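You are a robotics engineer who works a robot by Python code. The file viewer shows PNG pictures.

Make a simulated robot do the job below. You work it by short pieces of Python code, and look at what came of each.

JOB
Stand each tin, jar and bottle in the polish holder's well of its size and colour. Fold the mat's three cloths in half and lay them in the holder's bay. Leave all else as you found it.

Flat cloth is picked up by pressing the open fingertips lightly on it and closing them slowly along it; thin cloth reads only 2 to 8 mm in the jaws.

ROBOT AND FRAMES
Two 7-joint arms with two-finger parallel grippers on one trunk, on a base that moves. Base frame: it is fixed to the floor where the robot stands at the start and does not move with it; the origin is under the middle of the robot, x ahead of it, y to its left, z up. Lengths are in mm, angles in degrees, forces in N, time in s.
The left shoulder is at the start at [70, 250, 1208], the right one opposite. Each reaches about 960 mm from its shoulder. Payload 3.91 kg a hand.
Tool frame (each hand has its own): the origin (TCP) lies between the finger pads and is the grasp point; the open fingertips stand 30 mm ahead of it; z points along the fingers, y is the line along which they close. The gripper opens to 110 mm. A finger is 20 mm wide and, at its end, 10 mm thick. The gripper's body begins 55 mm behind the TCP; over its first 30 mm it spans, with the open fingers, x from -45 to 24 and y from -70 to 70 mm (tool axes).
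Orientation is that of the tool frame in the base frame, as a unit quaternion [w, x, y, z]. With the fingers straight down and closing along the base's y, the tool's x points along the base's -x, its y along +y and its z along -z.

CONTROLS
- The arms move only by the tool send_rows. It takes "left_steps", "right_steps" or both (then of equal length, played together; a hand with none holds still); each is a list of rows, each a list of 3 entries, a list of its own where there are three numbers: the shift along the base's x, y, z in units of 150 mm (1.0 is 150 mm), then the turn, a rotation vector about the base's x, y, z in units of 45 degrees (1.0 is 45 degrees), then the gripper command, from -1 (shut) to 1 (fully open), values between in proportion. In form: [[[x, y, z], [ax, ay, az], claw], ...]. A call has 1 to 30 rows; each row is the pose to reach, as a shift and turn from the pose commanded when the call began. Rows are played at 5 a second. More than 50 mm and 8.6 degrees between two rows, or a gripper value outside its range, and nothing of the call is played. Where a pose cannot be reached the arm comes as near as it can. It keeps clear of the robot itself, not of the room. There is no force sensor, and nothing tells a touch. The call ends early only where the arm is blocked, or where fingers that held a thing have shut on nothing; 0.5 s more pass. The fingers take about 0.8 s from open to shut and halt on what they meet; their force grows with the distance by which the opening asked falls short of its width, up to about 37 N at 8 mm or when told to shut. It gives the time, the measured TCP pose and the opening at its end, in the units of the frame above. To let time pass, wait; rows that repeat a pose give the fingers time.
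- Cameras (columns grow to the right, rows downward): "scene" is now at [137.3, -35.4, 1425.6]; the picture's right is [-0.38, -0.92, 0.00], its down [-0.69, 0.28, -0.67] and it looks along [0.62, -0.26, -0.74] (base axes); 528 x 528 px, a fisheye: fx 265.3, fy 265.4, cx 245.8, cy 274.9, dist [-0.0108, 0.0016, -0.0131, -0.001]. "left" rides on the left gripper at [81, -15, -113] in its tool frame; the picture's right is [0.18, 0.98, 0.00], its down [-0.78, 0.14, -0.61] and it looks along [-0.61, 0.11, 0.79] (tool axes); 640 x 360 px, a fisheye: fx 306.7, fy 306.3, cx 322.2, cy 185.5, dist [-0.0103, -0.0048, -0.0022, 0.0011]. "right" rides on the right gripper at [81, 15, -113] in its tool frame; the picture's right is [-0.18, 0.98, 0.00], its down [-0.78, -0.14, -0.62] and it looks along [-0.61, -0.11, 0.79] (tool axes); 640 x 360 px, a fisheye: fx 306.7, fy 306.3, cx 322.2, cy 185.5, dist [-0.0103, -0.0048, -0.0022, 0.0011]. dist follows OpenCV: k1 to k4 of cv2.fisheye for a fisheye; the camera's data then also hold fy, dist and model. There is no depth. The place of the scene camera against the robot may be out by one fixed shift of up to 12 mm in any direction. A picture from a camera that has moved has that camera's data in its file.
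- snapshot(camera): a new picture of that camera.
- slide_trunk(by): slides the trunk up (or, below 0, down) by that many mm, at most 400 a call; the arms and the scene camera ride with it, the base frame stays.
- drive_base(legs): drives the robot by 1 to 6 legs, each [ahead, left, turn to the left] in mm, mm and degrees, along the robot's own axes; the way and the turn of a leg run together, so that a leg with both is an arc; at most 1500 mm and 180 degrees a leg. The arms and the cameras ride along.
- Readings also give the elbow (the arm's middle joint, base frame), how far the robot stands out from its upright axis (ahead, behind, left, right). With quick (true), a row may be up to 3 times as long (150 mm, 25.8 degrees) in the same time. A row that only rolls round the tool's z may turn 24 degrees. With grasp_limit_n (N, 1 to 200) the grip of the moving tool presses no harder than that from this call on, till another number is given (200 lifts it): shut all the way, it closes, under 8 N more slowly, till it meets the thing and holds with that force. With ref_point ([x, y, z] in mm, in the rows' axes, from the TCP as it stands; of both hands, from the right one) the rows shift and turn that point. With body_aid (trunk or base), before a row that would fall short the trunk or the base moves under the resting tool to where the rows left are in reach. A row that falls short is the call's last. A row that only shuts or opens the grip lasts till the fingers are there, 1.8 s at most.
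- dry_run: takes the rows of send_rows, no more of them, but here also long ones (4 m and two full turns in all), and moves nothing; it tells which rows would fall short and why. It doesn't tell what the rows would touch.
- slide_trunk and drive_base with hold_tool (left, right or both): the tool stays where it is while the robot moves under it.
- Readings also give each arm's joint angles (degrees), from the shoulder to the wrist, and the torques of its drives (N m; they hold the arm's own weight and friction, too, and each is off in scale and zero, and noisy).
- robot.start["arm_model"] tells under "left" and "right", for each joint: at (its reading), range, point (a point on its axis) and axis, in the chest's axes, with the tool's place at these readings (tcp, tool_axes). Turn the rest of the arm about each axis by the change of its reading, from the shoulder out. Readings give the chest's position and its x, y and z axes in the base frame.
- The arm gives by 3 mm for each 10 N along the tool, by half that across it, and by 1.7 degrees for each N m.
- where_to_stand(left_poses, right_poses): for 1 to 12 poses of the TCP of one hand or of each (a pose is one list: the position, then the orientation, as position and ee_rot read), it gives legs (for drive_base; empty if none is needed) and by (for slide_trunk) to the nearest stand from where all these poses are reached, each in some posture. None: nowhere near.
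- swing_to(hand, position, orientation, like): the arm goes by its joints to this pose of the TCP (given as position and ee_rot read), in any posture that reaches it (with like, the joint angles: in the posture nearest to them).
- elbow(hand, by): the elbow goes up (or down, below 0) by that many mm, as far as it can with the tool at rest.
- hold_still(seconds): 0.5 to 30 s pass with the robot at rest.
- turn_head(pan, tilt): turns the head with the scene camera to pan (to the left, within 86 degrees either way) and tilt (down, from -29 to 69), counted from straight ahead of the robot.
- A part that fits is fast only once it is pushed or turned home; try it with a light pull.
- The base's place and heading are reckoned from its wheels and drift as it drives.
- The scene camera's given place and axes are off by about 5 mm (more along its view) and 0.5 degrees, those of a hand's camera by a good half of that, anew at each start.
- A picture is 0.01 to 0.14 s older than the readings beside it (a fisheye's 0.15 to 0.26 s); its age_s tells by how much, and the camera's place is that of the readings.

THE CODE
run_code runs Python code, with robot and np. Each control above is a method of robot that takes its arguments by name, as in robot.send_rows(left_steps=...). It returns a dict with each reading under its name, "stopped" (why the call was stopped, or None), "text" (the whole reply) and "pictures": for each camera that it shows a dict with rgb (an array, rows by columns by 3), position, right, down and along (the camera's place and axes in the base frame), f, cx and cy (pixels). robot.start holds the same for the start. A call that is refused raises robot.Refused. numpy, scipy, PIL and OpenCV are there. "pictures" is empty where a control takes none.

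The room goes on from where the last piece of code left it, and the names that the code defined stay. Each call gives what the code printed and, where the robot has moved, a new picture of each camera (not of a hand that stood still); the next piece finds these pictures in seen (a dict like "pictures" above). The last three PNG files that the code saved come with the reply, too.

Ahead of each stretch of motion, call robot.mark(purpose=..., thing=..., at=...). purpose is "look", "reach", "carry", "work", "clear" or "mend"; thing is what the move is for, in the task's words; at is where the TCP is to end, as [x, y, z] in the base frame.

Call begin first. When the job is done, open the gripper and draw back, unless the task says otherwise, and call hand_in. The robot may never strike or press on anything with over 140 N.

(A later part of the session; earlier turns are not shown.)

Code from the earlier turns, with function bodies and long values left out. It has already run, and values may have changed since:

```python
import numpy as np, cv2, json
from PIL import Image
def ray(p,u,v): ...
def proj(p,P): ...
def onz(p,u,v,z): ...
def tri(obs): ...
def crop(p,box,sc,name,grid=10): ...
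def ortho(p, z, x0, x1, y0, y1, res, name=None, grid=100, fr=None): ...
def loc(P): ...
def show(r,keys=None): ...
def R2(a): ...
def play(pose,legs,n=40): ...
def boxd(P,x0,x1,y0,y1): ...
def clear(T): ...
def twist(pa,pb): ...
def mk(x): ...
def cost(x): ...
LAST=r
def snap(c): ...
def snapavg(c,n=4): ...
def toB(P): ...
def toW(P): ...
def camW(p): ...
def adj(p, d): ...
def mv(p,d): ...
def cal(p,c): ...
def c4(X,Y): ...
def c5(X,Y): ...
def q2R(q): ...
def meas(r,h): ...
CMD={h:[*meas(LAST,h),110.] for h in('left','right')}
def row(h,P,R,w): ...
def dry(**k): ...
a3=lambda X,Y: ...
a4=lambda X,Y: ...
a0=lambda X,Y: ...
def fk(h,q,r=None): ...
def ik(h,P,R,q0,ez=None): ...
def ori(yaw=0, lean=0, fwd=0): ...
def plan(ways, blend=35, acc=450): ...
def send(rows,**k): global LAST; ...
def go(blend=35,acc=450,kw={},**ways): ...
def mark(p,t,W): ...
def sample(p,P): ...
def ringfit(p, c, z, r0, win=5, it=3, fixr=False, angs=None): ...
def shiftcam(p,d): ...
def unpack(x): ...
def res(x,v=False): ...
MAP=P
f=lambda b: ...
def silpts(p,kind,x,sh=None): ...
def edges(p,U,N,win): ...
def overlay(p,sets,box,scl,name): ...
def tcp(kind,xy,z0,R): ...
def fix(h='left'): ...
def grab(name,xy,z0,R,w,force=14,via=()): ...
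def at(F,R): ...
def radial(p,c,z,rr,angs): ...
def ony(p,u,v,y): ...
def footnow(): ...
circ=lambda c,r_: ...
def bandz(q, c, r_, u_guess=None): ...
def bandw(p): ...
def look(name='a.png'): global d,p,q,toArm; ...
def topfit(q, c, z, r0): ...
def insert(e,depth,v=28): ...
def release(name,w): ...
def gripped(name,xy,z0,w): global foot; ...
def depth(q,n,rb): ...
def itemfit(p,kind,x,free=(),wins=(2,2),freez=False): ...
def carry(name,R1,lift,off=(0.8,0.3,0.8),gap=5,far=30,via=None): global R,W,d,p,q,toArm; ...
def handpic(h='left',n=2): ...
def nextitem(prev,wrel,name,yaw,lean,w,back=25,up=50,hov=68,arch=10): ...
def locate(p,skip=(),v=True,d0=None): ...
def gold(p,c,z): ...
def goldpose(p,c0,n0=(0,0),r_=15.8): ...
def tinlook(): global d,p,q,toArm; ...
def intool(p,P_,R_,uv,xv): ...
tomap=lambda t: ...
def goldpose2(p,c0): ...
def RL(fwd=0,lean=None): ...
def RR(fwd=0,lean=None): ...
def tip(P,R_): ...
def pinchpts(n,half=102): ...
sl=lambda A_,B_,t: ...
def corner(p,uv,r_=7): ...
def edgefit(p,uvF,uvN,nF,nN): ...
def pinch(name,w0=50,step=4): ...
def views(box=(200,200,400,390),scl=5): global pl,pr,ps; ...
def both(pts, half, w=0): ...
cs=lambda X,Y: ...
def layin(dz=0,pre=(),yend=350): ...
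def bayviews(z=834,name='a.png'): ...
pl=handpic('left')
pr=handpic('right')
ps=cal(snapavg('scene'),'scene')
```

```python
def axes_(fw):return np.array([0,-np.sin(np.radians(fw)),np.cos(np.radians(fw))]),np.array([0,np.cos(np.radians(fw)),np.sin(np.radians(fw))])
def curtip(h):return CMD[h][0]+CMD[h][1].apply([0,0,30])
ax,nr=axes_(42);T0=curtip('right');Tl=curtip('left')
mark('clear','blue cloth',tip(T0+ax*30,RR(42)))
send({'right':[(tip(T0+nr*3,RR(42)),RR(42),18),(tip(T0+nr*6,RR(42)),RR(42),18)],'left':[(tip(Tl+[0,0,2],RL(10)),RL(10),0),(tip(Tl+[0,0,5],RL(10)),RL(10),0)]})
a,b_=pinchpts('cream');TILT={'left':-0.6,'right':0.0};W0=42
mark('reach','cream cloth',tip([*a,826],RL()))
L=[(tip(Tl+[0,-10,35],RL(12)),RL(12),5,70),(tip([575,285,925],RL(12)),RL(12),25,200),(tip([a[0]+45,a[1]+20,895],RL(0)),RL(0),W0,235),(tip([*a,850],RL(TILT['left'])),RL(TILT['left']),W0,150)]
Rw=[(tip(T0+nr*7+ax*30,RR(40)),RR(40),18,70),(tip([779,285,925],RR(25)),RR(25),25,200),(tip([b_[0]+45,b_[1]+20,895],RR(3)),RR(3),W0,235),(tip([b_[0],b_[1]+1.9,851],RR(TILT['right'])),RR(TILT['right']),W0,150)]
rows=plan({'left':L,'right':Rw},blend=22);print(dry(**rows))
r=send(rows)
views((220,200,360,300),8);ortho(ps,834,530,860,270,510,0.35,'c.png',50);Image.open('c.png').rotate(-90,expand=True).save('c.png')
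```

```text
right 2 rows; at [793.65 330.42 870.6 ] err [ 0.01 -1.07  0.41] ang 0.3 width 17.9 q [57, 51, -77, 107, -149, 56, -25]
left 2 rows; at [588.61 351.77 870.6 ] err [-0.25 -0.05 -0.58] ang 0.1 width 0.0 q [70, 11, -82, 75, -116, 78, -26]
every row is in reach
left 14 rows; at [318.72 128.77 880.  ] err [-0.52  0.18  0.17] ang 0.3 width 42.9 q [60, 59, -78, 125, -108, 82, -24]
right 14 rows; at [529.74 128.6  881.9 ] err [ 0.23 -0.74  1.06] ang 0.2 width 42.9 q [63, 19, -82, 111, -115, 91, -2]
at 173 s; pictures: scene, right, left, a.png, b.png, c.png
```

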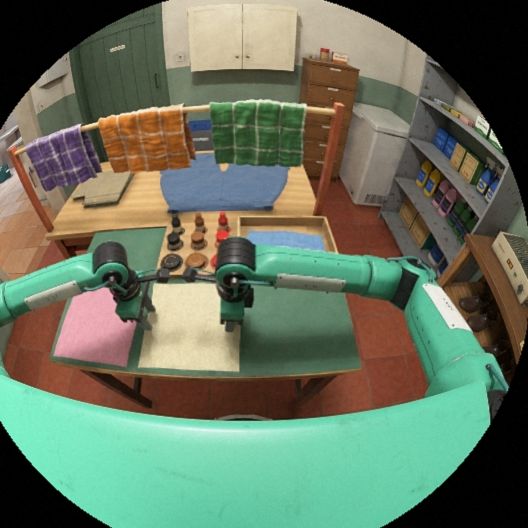

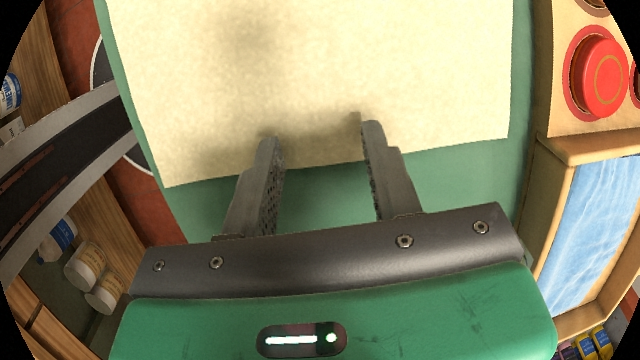

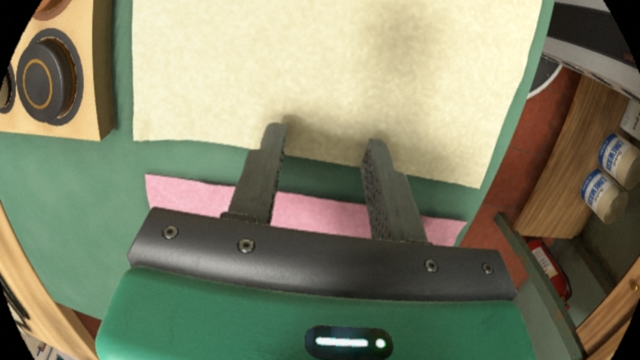

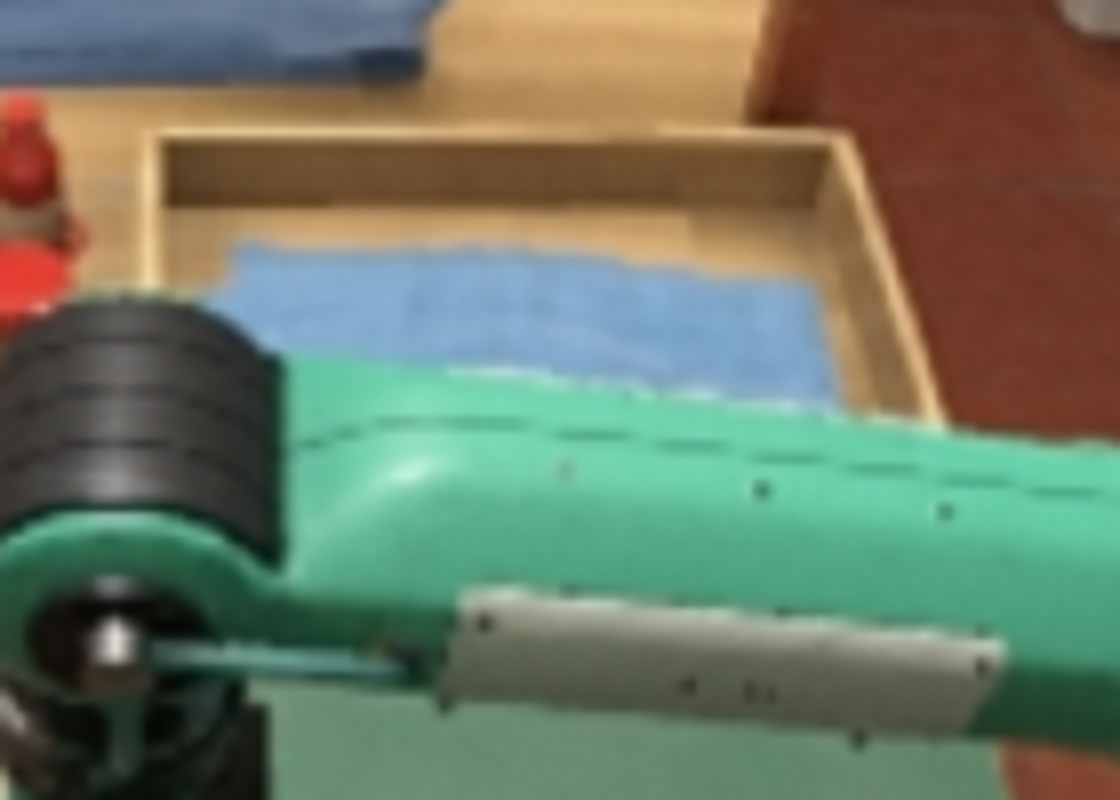

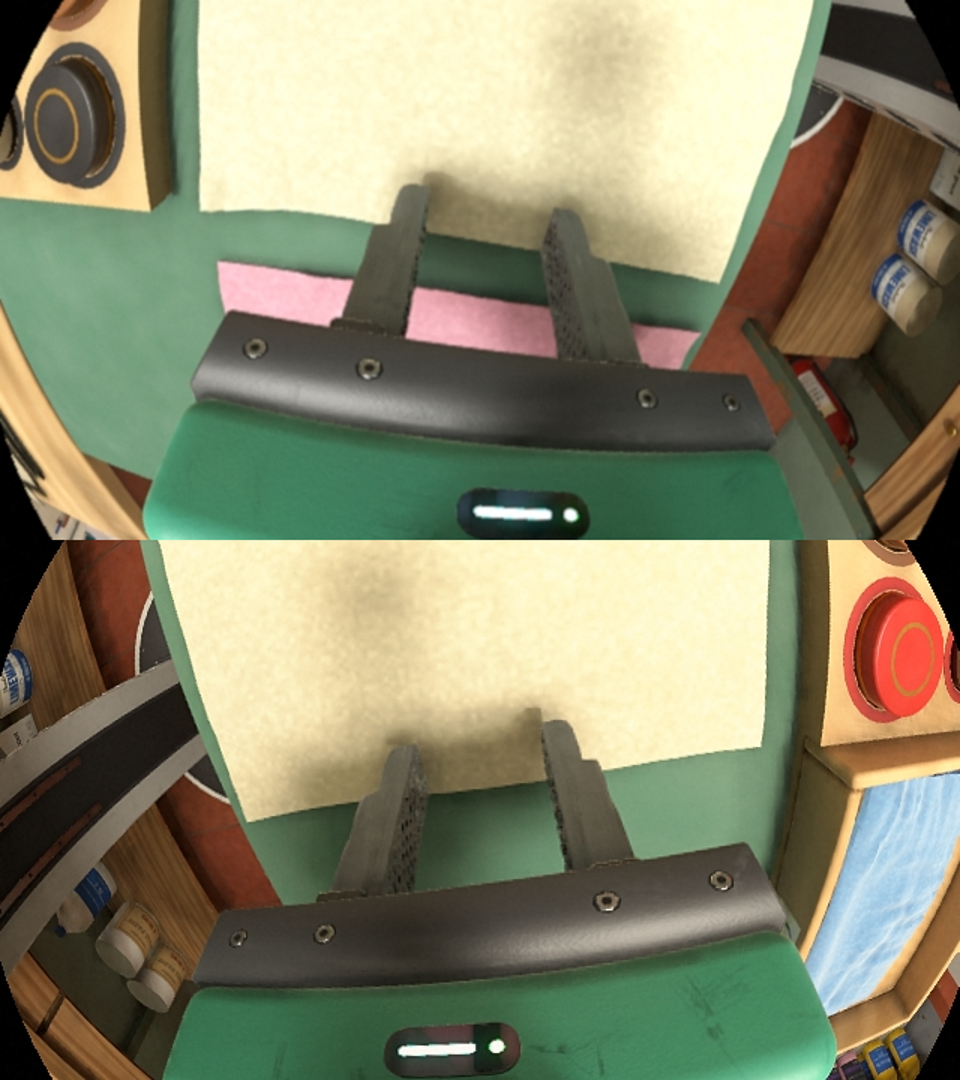

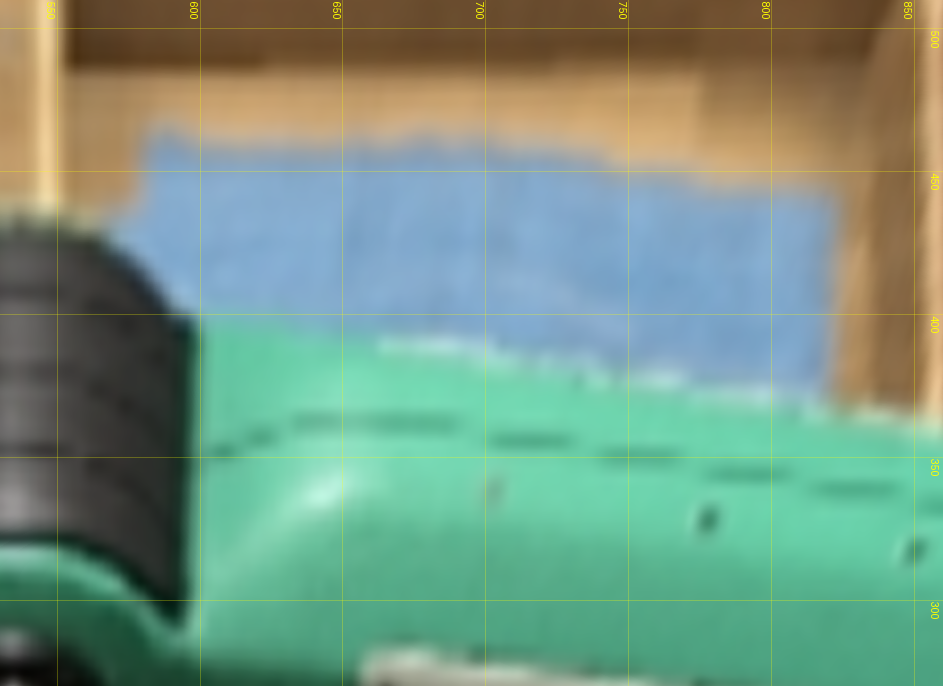

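```python
mL=edgefit(pl,(133,140.5),(479.5,188.5),'creamFL','creamNL');mR=edgefit(pr,(507,137.5),(165,187.5),'creamFR','creamNR')
for h,p_ in(('left',pl),('right',pr)):
    P_,R_=meas(LAST,h);print(h,'tip',P_+R_.apply([0,0,30]),'closing line',R_.apply([0,1,0]),np.degrees(np.arcsin(R_.apply([0,1,0])[2])))
    try:locate(p_)
    except Exception as e:print(e)
```

```text
[132.91 140.23] [478.69 188.46] z for 250: 826.9 F [297.85 257.06 826.91] N [299.01   7.07 826.91] mid [298.43 132.06 826.91] map mid [298.22 128.38 825.02] 252.6
[506.6  137.42] [164.27 187.77] z for 250: 826.0 F [551.07 253.68 826.04] N [549.62   3.69 826.04] mid [550.35 128.68 826.04] map mid [550.54 127.33 825.02] 251.4
left tip [321.74 128.54 850.15] closing line [-0.   -1.    0.01] 0.4368260927284033
edge points 111 of 118 d [ 2.3  -2.79  1.45 -0.12  0.47 -0.32]
right tip [526.62 128.58 852.06] closing line [ 0.  1. -0.] -0.04447037897162222
edge points 96 of 99 d [-2.91 -3.27 -0.47 -0.01 -0.65  0.16]
at 173 s; pictures: none, as the robot has not moved
```

```python
TILT={'left':-0.25,'right':0.0}
TL,TR=np.array([321.8,131.4,824.0]),np.array([526.8,129.6,823.0])
def press(TL,TR,w):
    return go(left=[(tip(TL+[0,0,10],RL(TILT['left'])),RL(TILT['left']),w,70),(tip(TL,RL(TILT['left'])),RL(TILT['left']),w,22)],right=[(tip(TR+[0,0,10],RR(TILT['right'])),RR(TILT['right']),w,70),(tip(TR,RR(TILT['right'])),RR(TILT['right']),w,22)],blend=2)
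def sides(p_,h,uvF,uvN,z):
    P_,R_=meas(LAST,h);t=P_+R_.apply([0,0,30]);uF,uN=corner(p_,uvF),corner(p_,uvN);F_,N_=onz(p_,*uF,z),onz(p_,*uN,z)
    print(h,'tip',t,'far',F_,'near',N_,'lengths %.1f %.1f'%(F_[1]-t[1],t[1]-N_[1]),'tilt %.2f'%np.degrees(np.arcsin(R_.apply([0,1,0])[2])));return F_,N_
def findcorner(p_,P_,z,rad=14):
    # strongest corner near where P_ is expected
    uv=proj(p_,[*P_[:2],z]);g=cv2.GaussianBlur(p_['rgb'].astype(np.float32),(0,0),1.0)
    e=sum(cv2.cornerMinEigenVal(np.ascontiguousarray(g[...,k]),5,3) for k in range(3));u,v=np.round(uv).astype(int)
    sub=e[v-rad:v+rad+1,u-rad:u+rad+1];j=np.unravel_index(sub.argmax(),sub.shape);return (u-rad+j[1],v-rad+j[0])
def check(n,zl,zr,g):
    global pl,pr
    pl,pr=handpic('left'),handpic('right');out=[]
    for h,p_,z,k in(('left',pl,zl,'L'),('right',pr,zr,'R')):
        out.append(sides(p_,h,findcorner(p_,MAP[n+'F'+k]+[0,2-g,0],z),findcorner(p_,MAP[n+'N'+k]+[0,2+g,0],z),z))
    return out
r=press(TL,TR,W0)
c0=check('cream',826.9,826.0,0)
```

```text
left 5 rows; at [318.07 132.01 855.8 ] err [-0.59  0.48  1.96] ang 0.3 width 41.4 q [58, 58, -79, 123, -111, 80, -25]
right 5 rows; at [529.95 127.92 855.8 ] err [ 0.02 -1.68  2.96] ang 0.2 width 41.4 q [61, 19, -84, 110, -117, 89, -4]
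left tip [321.09 131.96 825.95] far [297.09 256.92 826.9 ] near [298.91   8.49 826.9 ] lengths 125.0 123.5 tilt 0.09
right tip [526.82 127.97 825.96] far [550.18 253.32 826.  ] near [548.83   3.73 826.  ] lengths 125.4 124.2 tilt 0.07
at 175 s; pictures: scene, right, left
```

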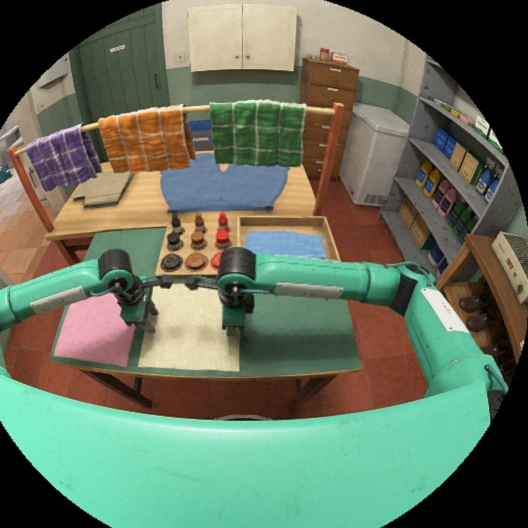

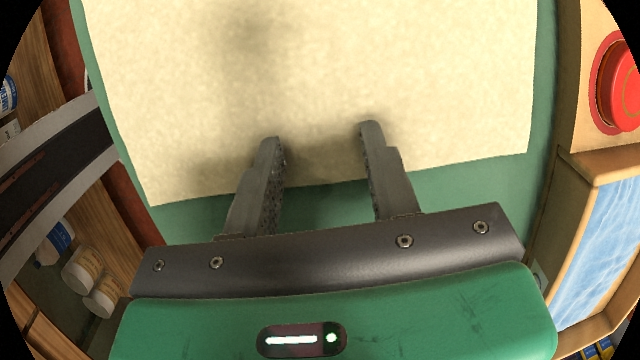

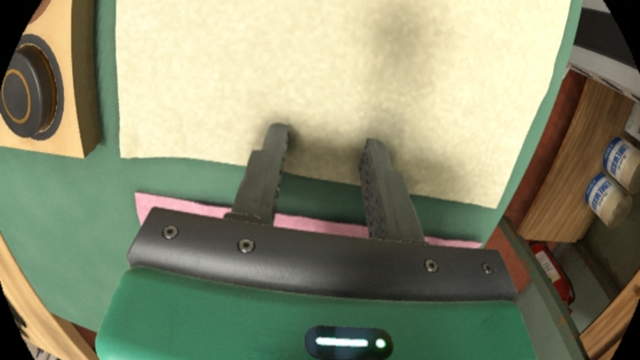

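```python
mark('work','cream cloth',CMD['left'][0])
CMD0={h:[*CMD[h]] for h in CMD}
dz={'left':np.array([0,0,-1.0]),'right':np.zeros(3)}
r=send({h:[(CMD0[h][0]+dz[h],CMD0[h][1],w) for w in(37,32,27,22)] for h in('left','right')})
c1=check('cream',826.3,826.0,10)
for i in(0,1):print('moved far %.1f near %.1f'%(c0[i][0][1]-c1[i][0][1],c1[i][1][1]-c0[i][1][1]))
```

```text
left 4 rows; at [318.42 131.76 855.8 ] err [-0.24  0.23  2.96] ang 0.2 width 21.3 q [58, 58, -79, 123, -111, 80, -25]
right 4 rows; at [529.84 128.   855.8 ] err [-0.1  -1.6   2.96] ang 0.3 width 21.7 q [61, 19, -84, 109, -117, 89, -3]
left tip [321.49 131.71 825.96] far [294.65 246.65 826.3 ] near [297.89  16.57 826.3 ] lengths 114.9 115.1 tilt 0.09
right tip [526.83 128.06 825.95] far [548.65 248.24 826.  ] near [548.12  10.04 826.  ] lengths 120.2 118.0 tilt 0.09
moved far 10.3 near 8.1
moved far 5.1 near 6.3
at 176 s; pictures: scene, right, left
```

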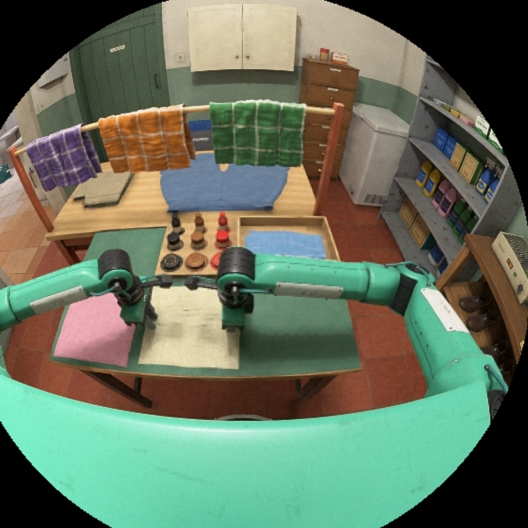

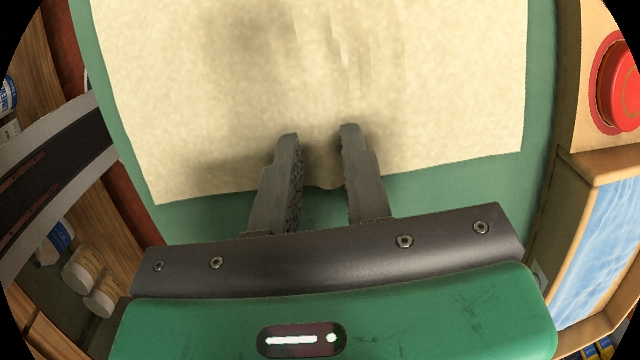

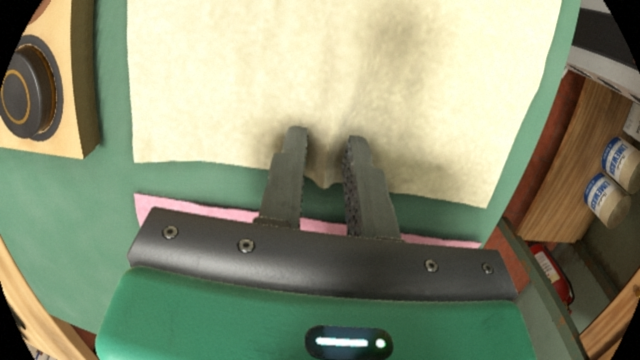

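```python
r=send({h:[(CMD[h][0]+[0,0,-.1],CMD[h][1],w) for w in(17,13)]+[(CMD[h][0]+[0,0,-.1],CMD[h][1],0)]*2 for h in('left','right')})
c2=check('cream',826.3,826.0,18)
for i in(0,1):print('moved far %.1f near %.1f'%(c0[i][0][1]-c2[i][0][1],c2[i][1][1]-c0[i][1][1]))
Image.fromarray(np.vstack([pl['rgb'][:250,80:560],pr['rgb'][:250,80:560]])).resize((1056,1100),Image.BICUBIC).save('b.png')
```

```text
left 4 rows; at [318.44 131.05 855.6 ] err [-0.23 -0.48  2.86] ang 0.3 width 2.3 q [58, 58, -79, 123, -111, 80, -25]
right 4 rows; at [529.77 128.4  856.  ] err [-0.16 -1.2   3.26] ang 0.3 width 1.9 q [61, 19, -84, 110, -117, 89, -4]
left tip [321.5  131.07 825.76] far [296.29 241.76 826.3 ] near [297.67  21.95 826.3 ] lengths 110.7 109.1 tilt -0.03
right tip [526.63 128.56 826.17] far [548.83 240.22 826.  ] near [548.39  16.13 826.  ] lengths 111.7 112.4 tilt 0.30
moved far 15.2 near 13.5
moved far 13.1 near 12.4
at 177 s; pictures: scene, right, left, b.png
```

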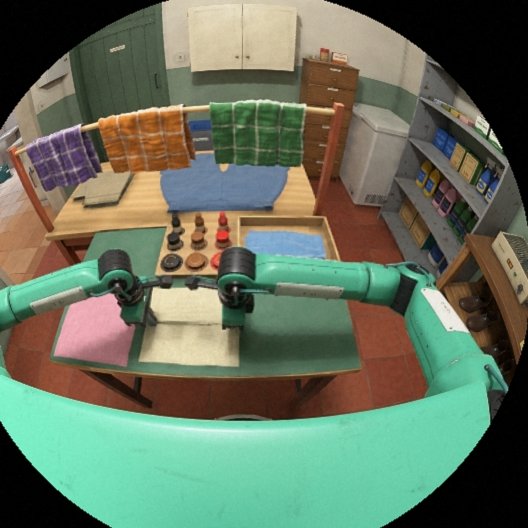

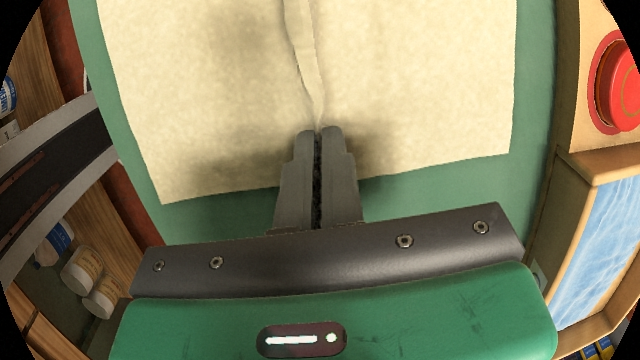

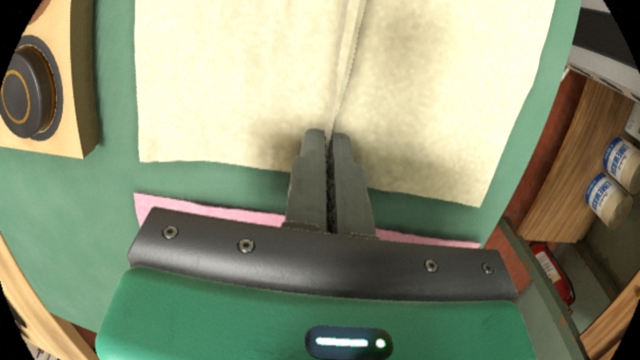

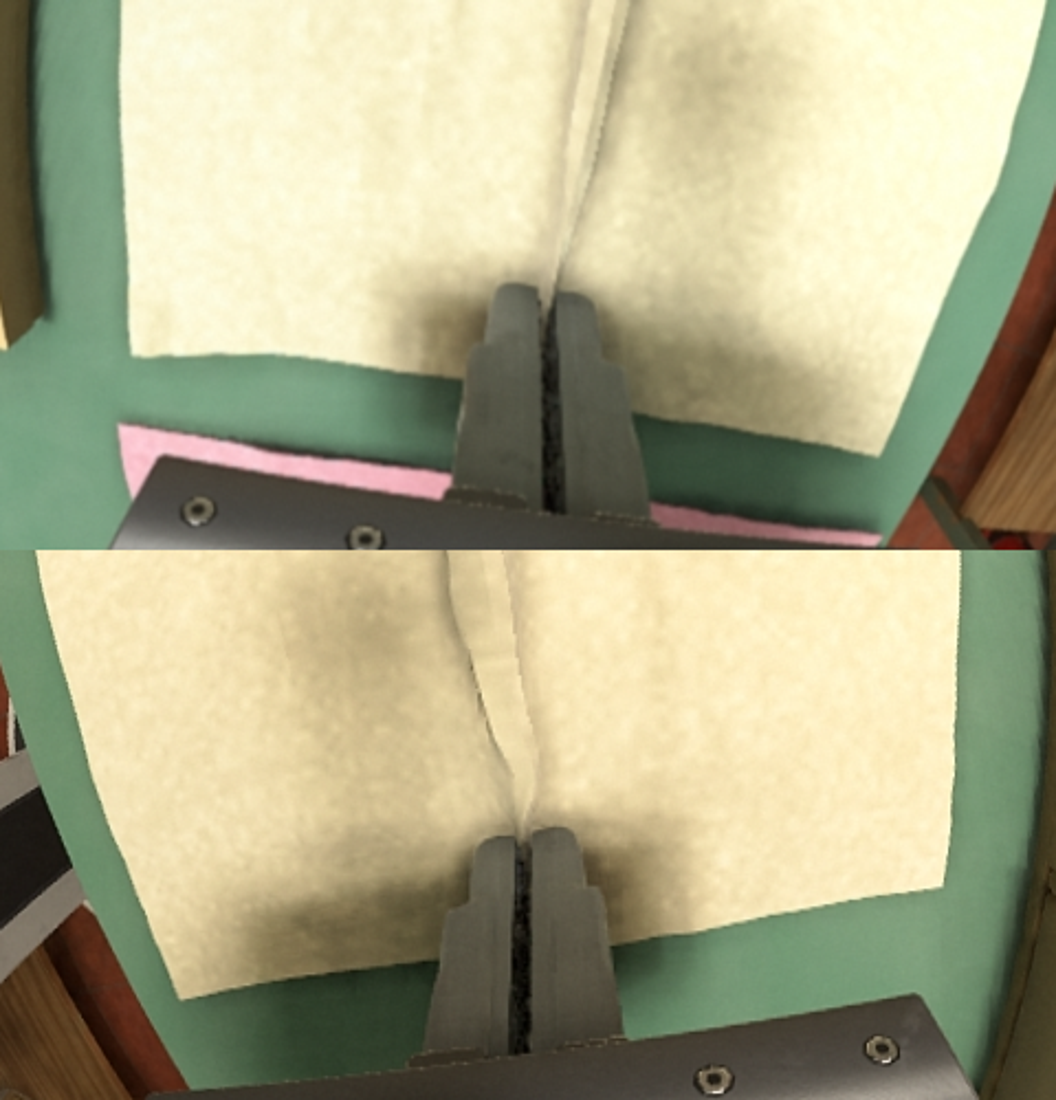

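```python
HALF=102.4;XC=424.3
mark('work','cream cloth',tip([591,215,1005],RL(16)))
rows=plan(both([(XC,129.5,900,0,80),(XC+10,132,965,3,120),(620,175,1005,12,200),(690,215,1005,16,170)],HALF),blend=30,acc=350);print(dry(**rows))
r=send(rows)
views((200,170,400,330),5.5);bayviews(name='c.png')
```

```text
every row is in reach
left 17 rows; at [ 583.6   206.66 1033.5 ] err [-0.87 -0.12 -0.18] ang 0.3 width 2.3 q [80, 18, -78, 110, -112, 96, -2]
right 17 rows; at [ 795.52  207.75 1034.7 ] err [-0.01 -0.93  0.52] ang 0.3 width 1.9 q [71, 56, -65, 123, -106, 90, -29]
at 183 s; pictures: scene, right, left, a.png, b.png, c.png
```

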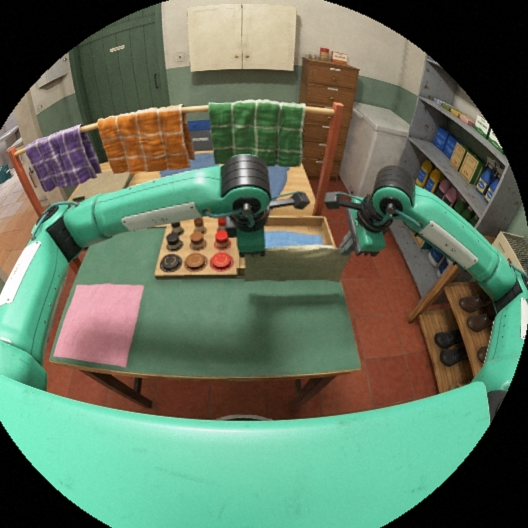

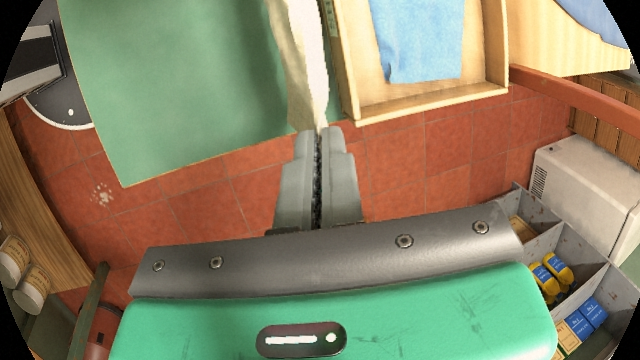

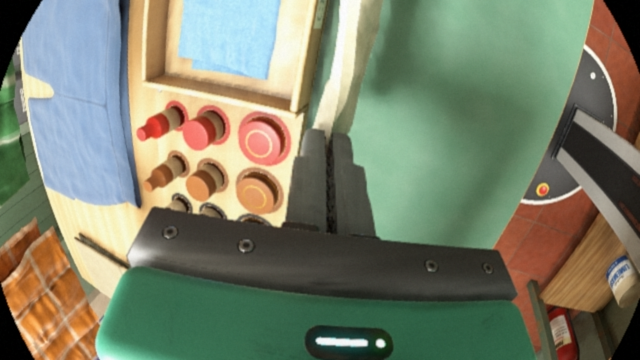

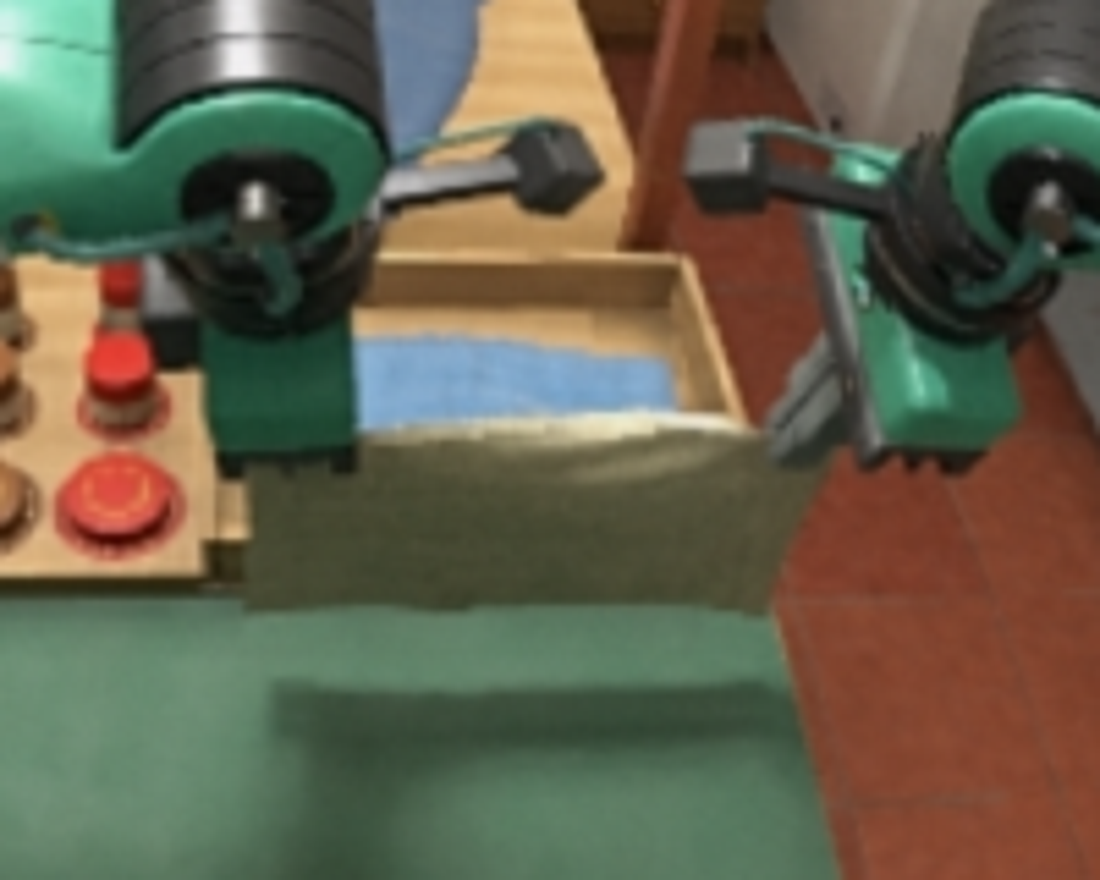

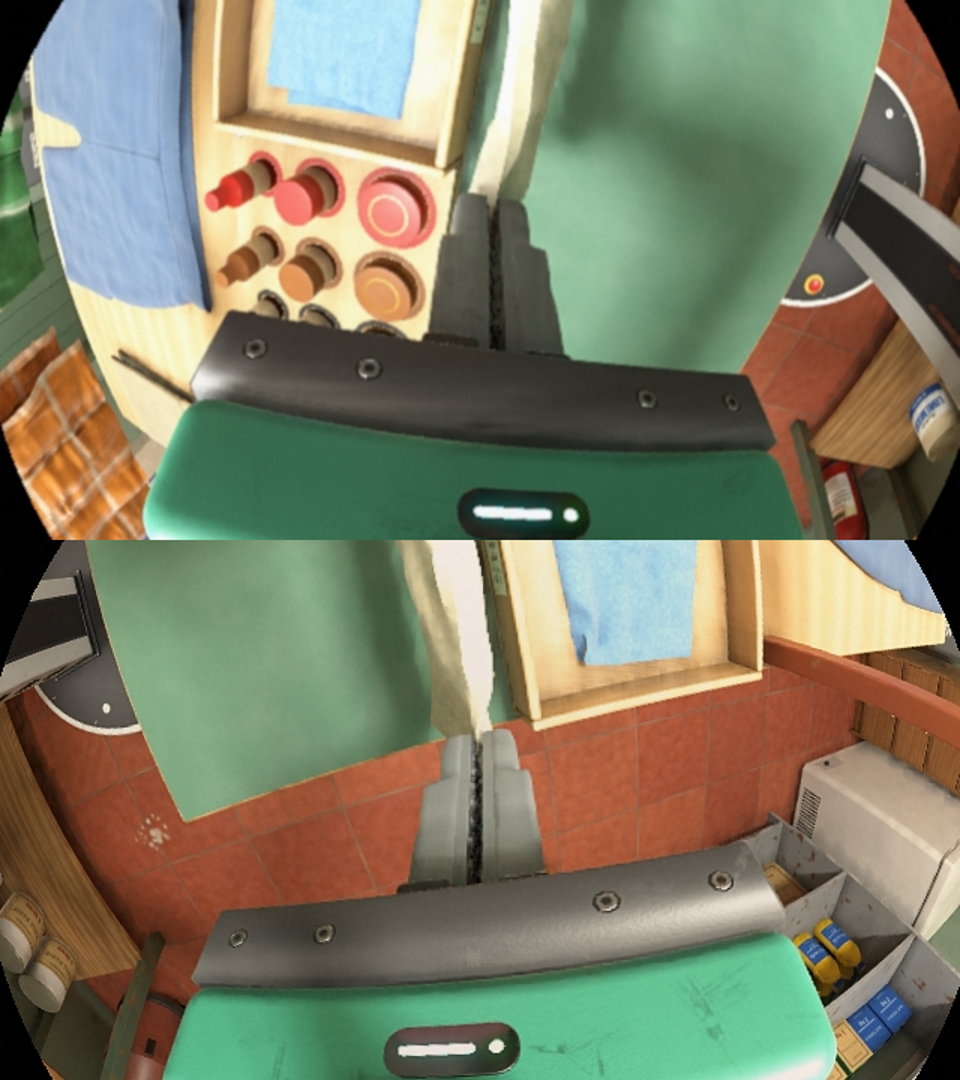

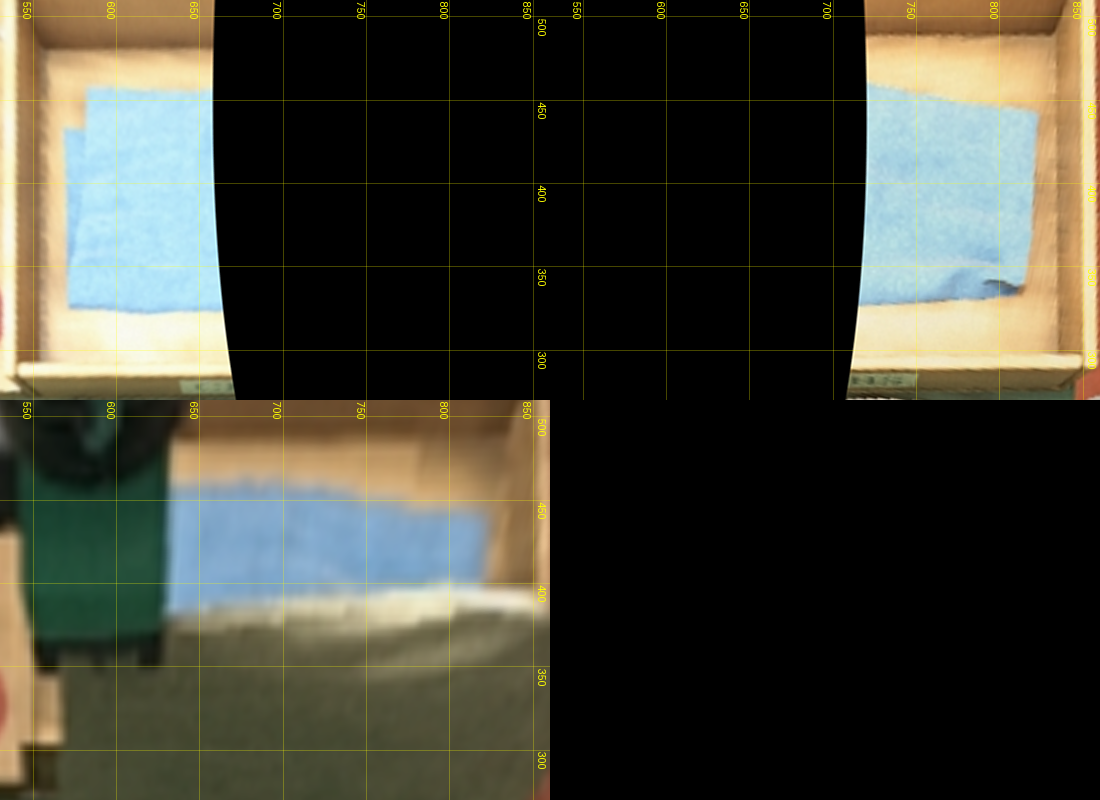

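```python
p_=snapavg('right',5);crop(p_,(355,0,485,110),8,'a.png',0)
cs=lambda X,Y:(200+X/5.5-.5,170+Y/5.5-.5)
for XY in((247,610),(500,605),(765,612),(830,470),(600,415)):print(XY,ony(ps,*cs(*XY),208))
```

```text
(247, 610) [565.08 208.   901.83]
(500, 605) [679.53 208.   903.16]
(765, 612) [810.61 208.   894.38]
(830, 470) [811.52 208.   995.41]
(600, 415) [ 702.87  208.   1026.76]
at 183 s; pictures: a.png
```

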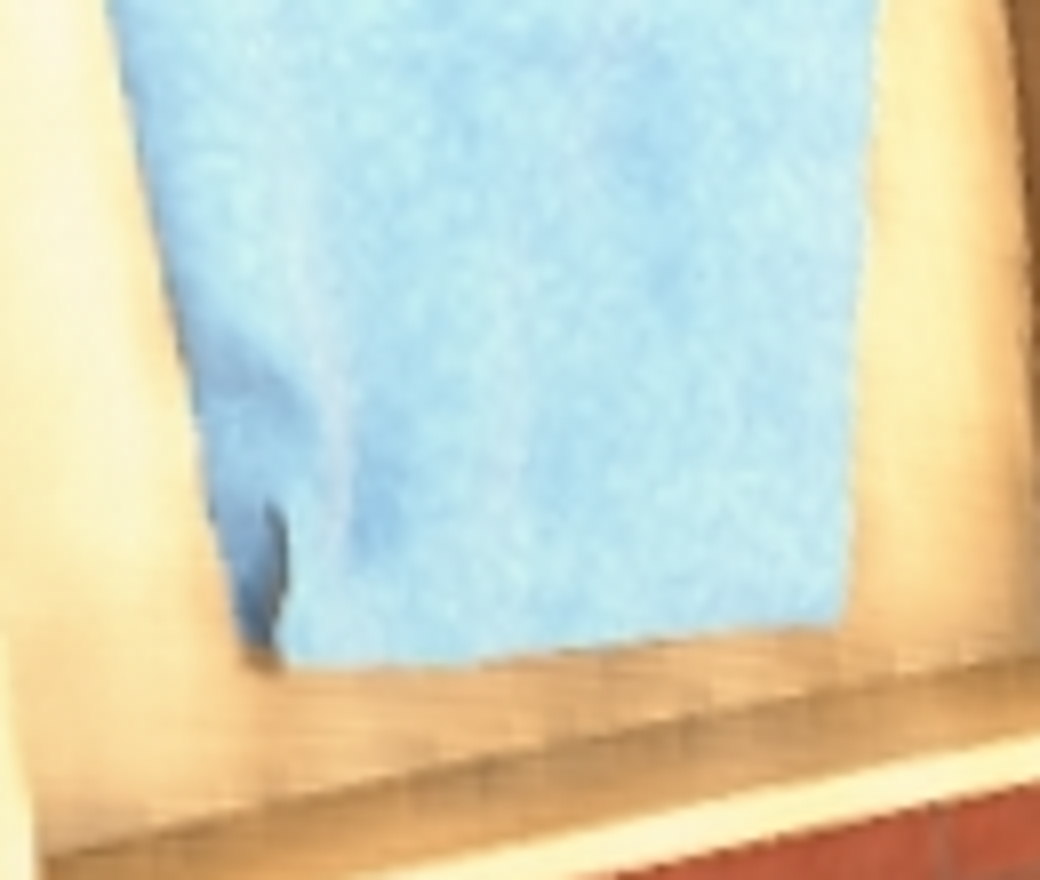

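```python
XB=695.
def layin(dz,pre=()):
    return both(list(pre)+[(XB,400,998+dz,26,170),(XB,472,967+dz,28,110),(XB,452,938+dz,30,70),(XB,427,917+dz,32,70),(XB,353,854+dz,40,75),(XB,345,848+dz,42,50)],HALF)
rows=plan(layin(5),blend=16,acc=350);print(len(rows['left']))
mark('carry','cream cloth',rows['left'][-1][0])
r=send(rows)
views((200,170,400,330),5.5);bayviews(839,name='c.png')
```

```text
24
left 24 rows; at [589.21 324.6  874.5 ] err [-0.26 -0.44 -0.67] ang 0.3 width 2.3 q [68, 17, -92, 96, -154, 74, -2]
right 24 rows; at [799.44 325.51 875.9 ] err [-1.1  -1.43  0.23] ang 0.3 width 1.9 q [53, 51, -72, 108, -149, 58, -28]
at 188 s; pictures: scene, right, left, a.png, b.png, c.png
```

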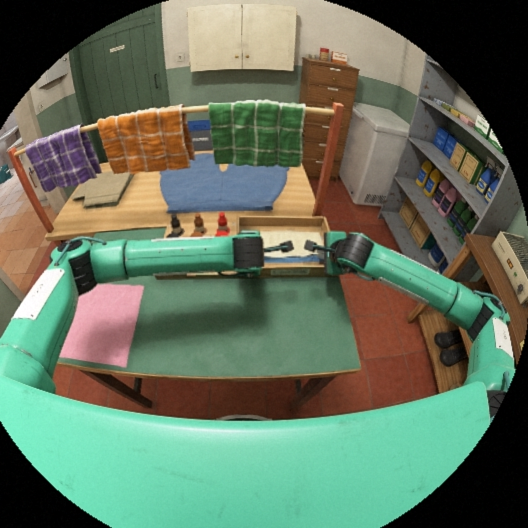

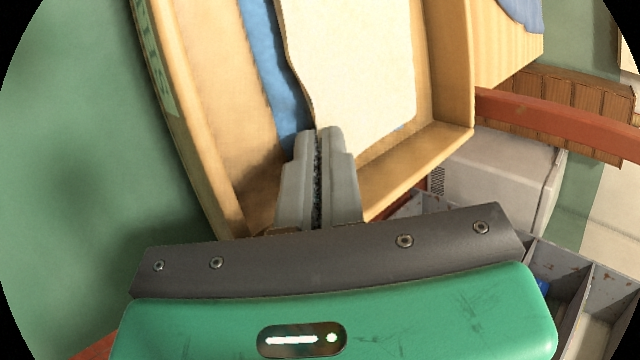

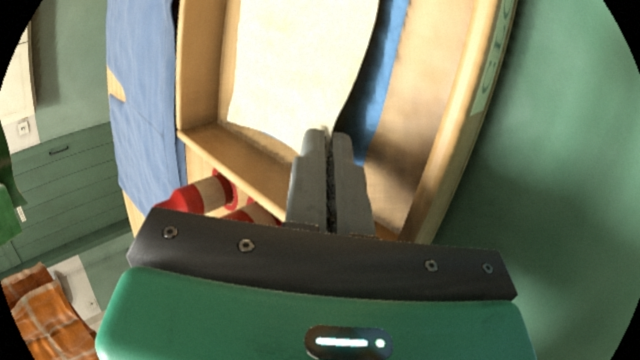

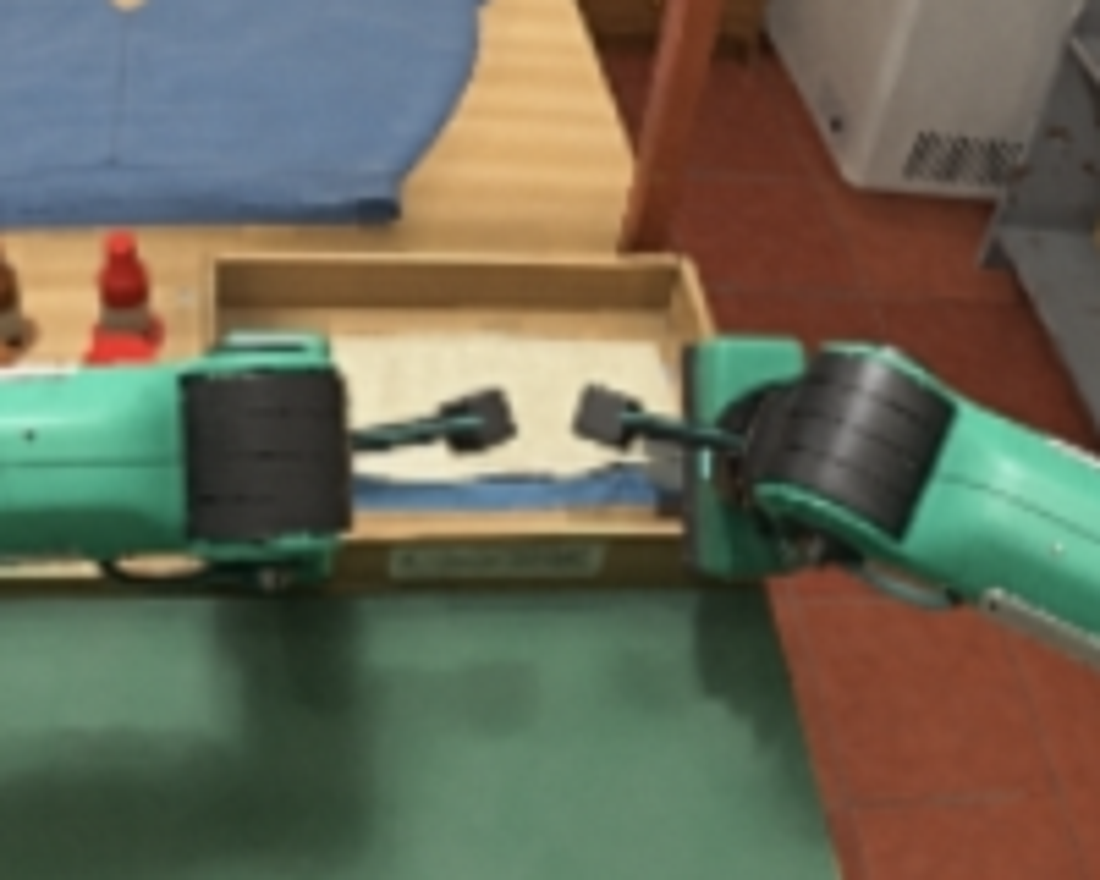

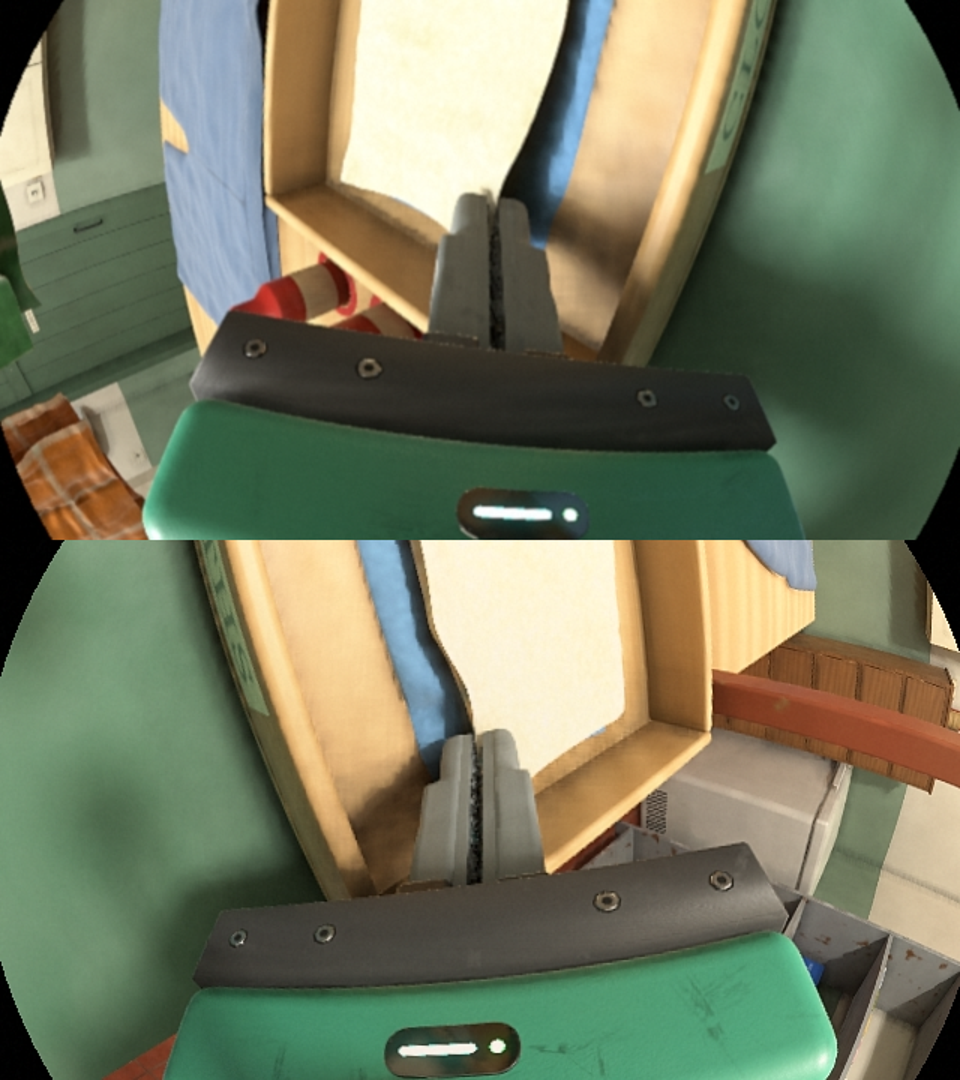

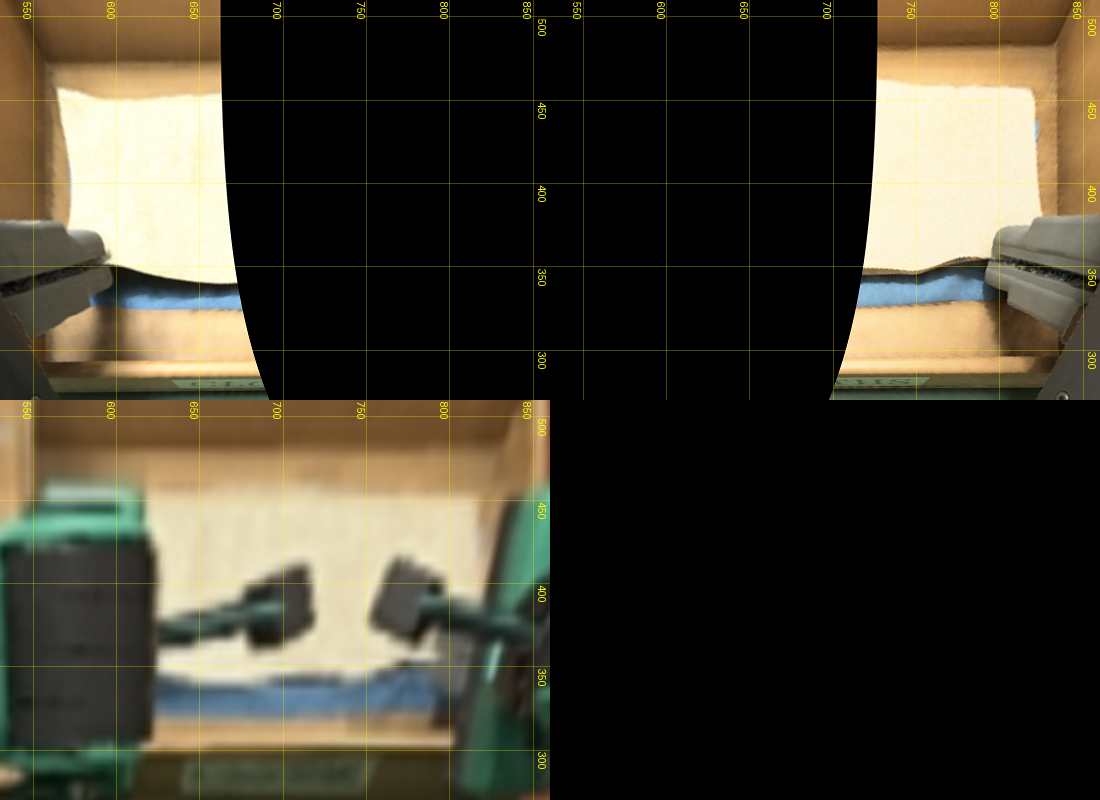

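```python
a_=snapavg('left',4);b2=snapavg('right',4)
im=Image.new('RGB',(1280,800));im.paste(crop(a_,(215,70,315,170),6.4,None,0),(0,0));im.paste(crop(b2,(335,70,435,170),6.4,None,0),(640,0));im=im.crop((0,0,1280,640))
arr=np.array(im).astype(float)/255;Image.fromarray((arr**2.5*255).astype(np.uint8)).save('a.png')
```

```text
at 188 s; pictures: a.png
```

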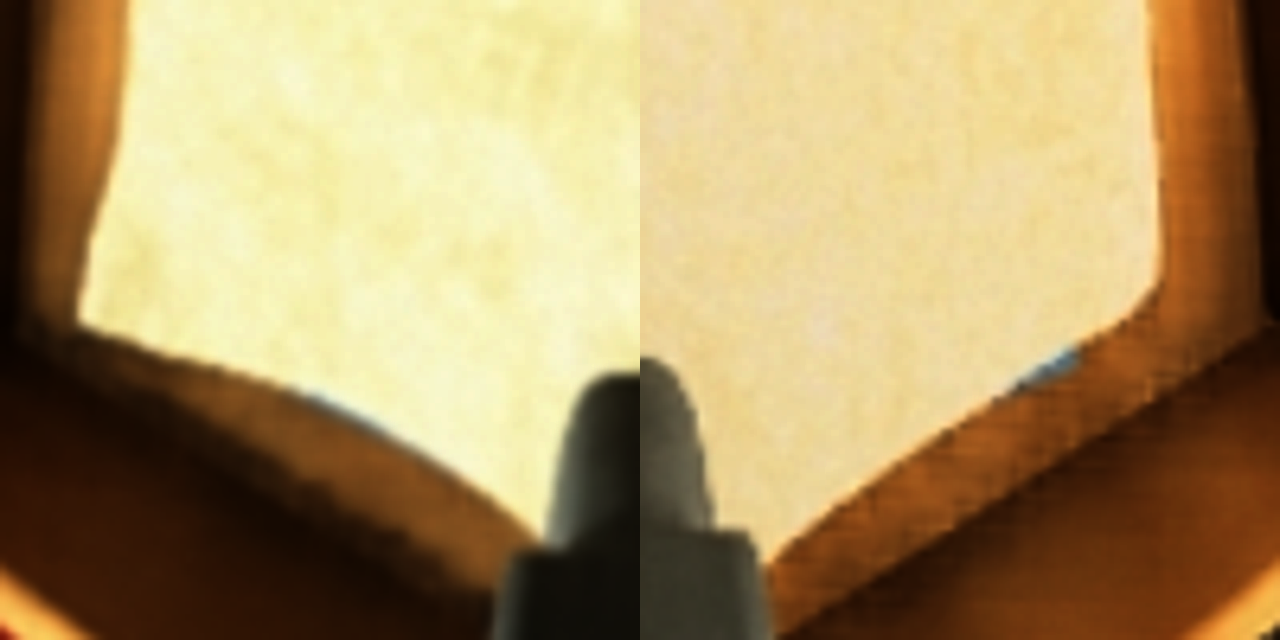

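```python
def letgo(name):
    ax,nr=axes_(42);T={h:curtip(h) for h in CMD};RH={'left':RL,'right':RR}
    mark('clear',name,tip(T['left']+ax*30,RL(42)))
    send({h:[(tip(T[h]+nr*2,RH[h](42)),RH[h](42),18),(tip(T[h]+nr*4,RH[h](42)),RH[h](42),18)] for h in CMD})
    return {h:(tip(T[h]+nr*5+ax*32,RH[h](40)),RH[h](40),18,70) for h in CMD}
first=letgo('cream cloth')
a,b_=pinchpts('pink');mark('reach','pink cloth',tip([*a,826],RL()))
L=[first['left'],(tip([575,255,925],RL(26)),RL(26),22,200),(tip([a[0]+70,a[1]+12,900],RL(2)),RL(2),W0,240),(tip([a[0],a[1]+3,850],RL(-.25)),RL(-.25),W0,150)]
Rw=[first['right'],(tip([779,255,925],RR(26)),RR(26),22,200),(tip([b_[0]+70,b_[1]+12,900],RR(2)),RR(2),W0,240),(tip([b_[0],b_[1]+2.5,850],RR(0)),RR(0),W0,150)]
rows=plan({'left':L,'right':Rw},blend=25);t=dry(**rows);print(len(rows['left']),t)
if 'every row' in t:
    r=send(rows)
    views((220,200,360,300),8);ortho(ps,839,530,860,270,510,0.35,'c.png',50);Image.open('c.png').rotate(-90,expand=True).save('c.png')
```

```text
left 2 rows; at [588.5  327.62 877.8 ] err [-0.97 -0.39 -0.05] ang 0.1 width 18.2 q [69, 17, -92, 95, -153, 74, -3]
right 2 rows; at [800.36 327.89 878.6 ] err [-0.18 -2.01  0.25] ang 0.3 width 17.9 q [53, 51, -72, 108, -148, 58, -28]
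19 every row is in reach
left 19 rows; at [ 36.81 129.65 879.5 ] err [-2.41 -0.1  -0.34] ang 0.1 width 42.6 q [59, 88, -79, 109, -92, 69, -69]
right 19 rows; at [248.62 127.18 880.6 ] err [-0.86 -1.04  0.76] ang 0.3 width 41.0 q [70, -21, -90, 68, -110, 84, -2]
at 194 s; pictures: scene, right, left, a.png, b.png, c.png
```

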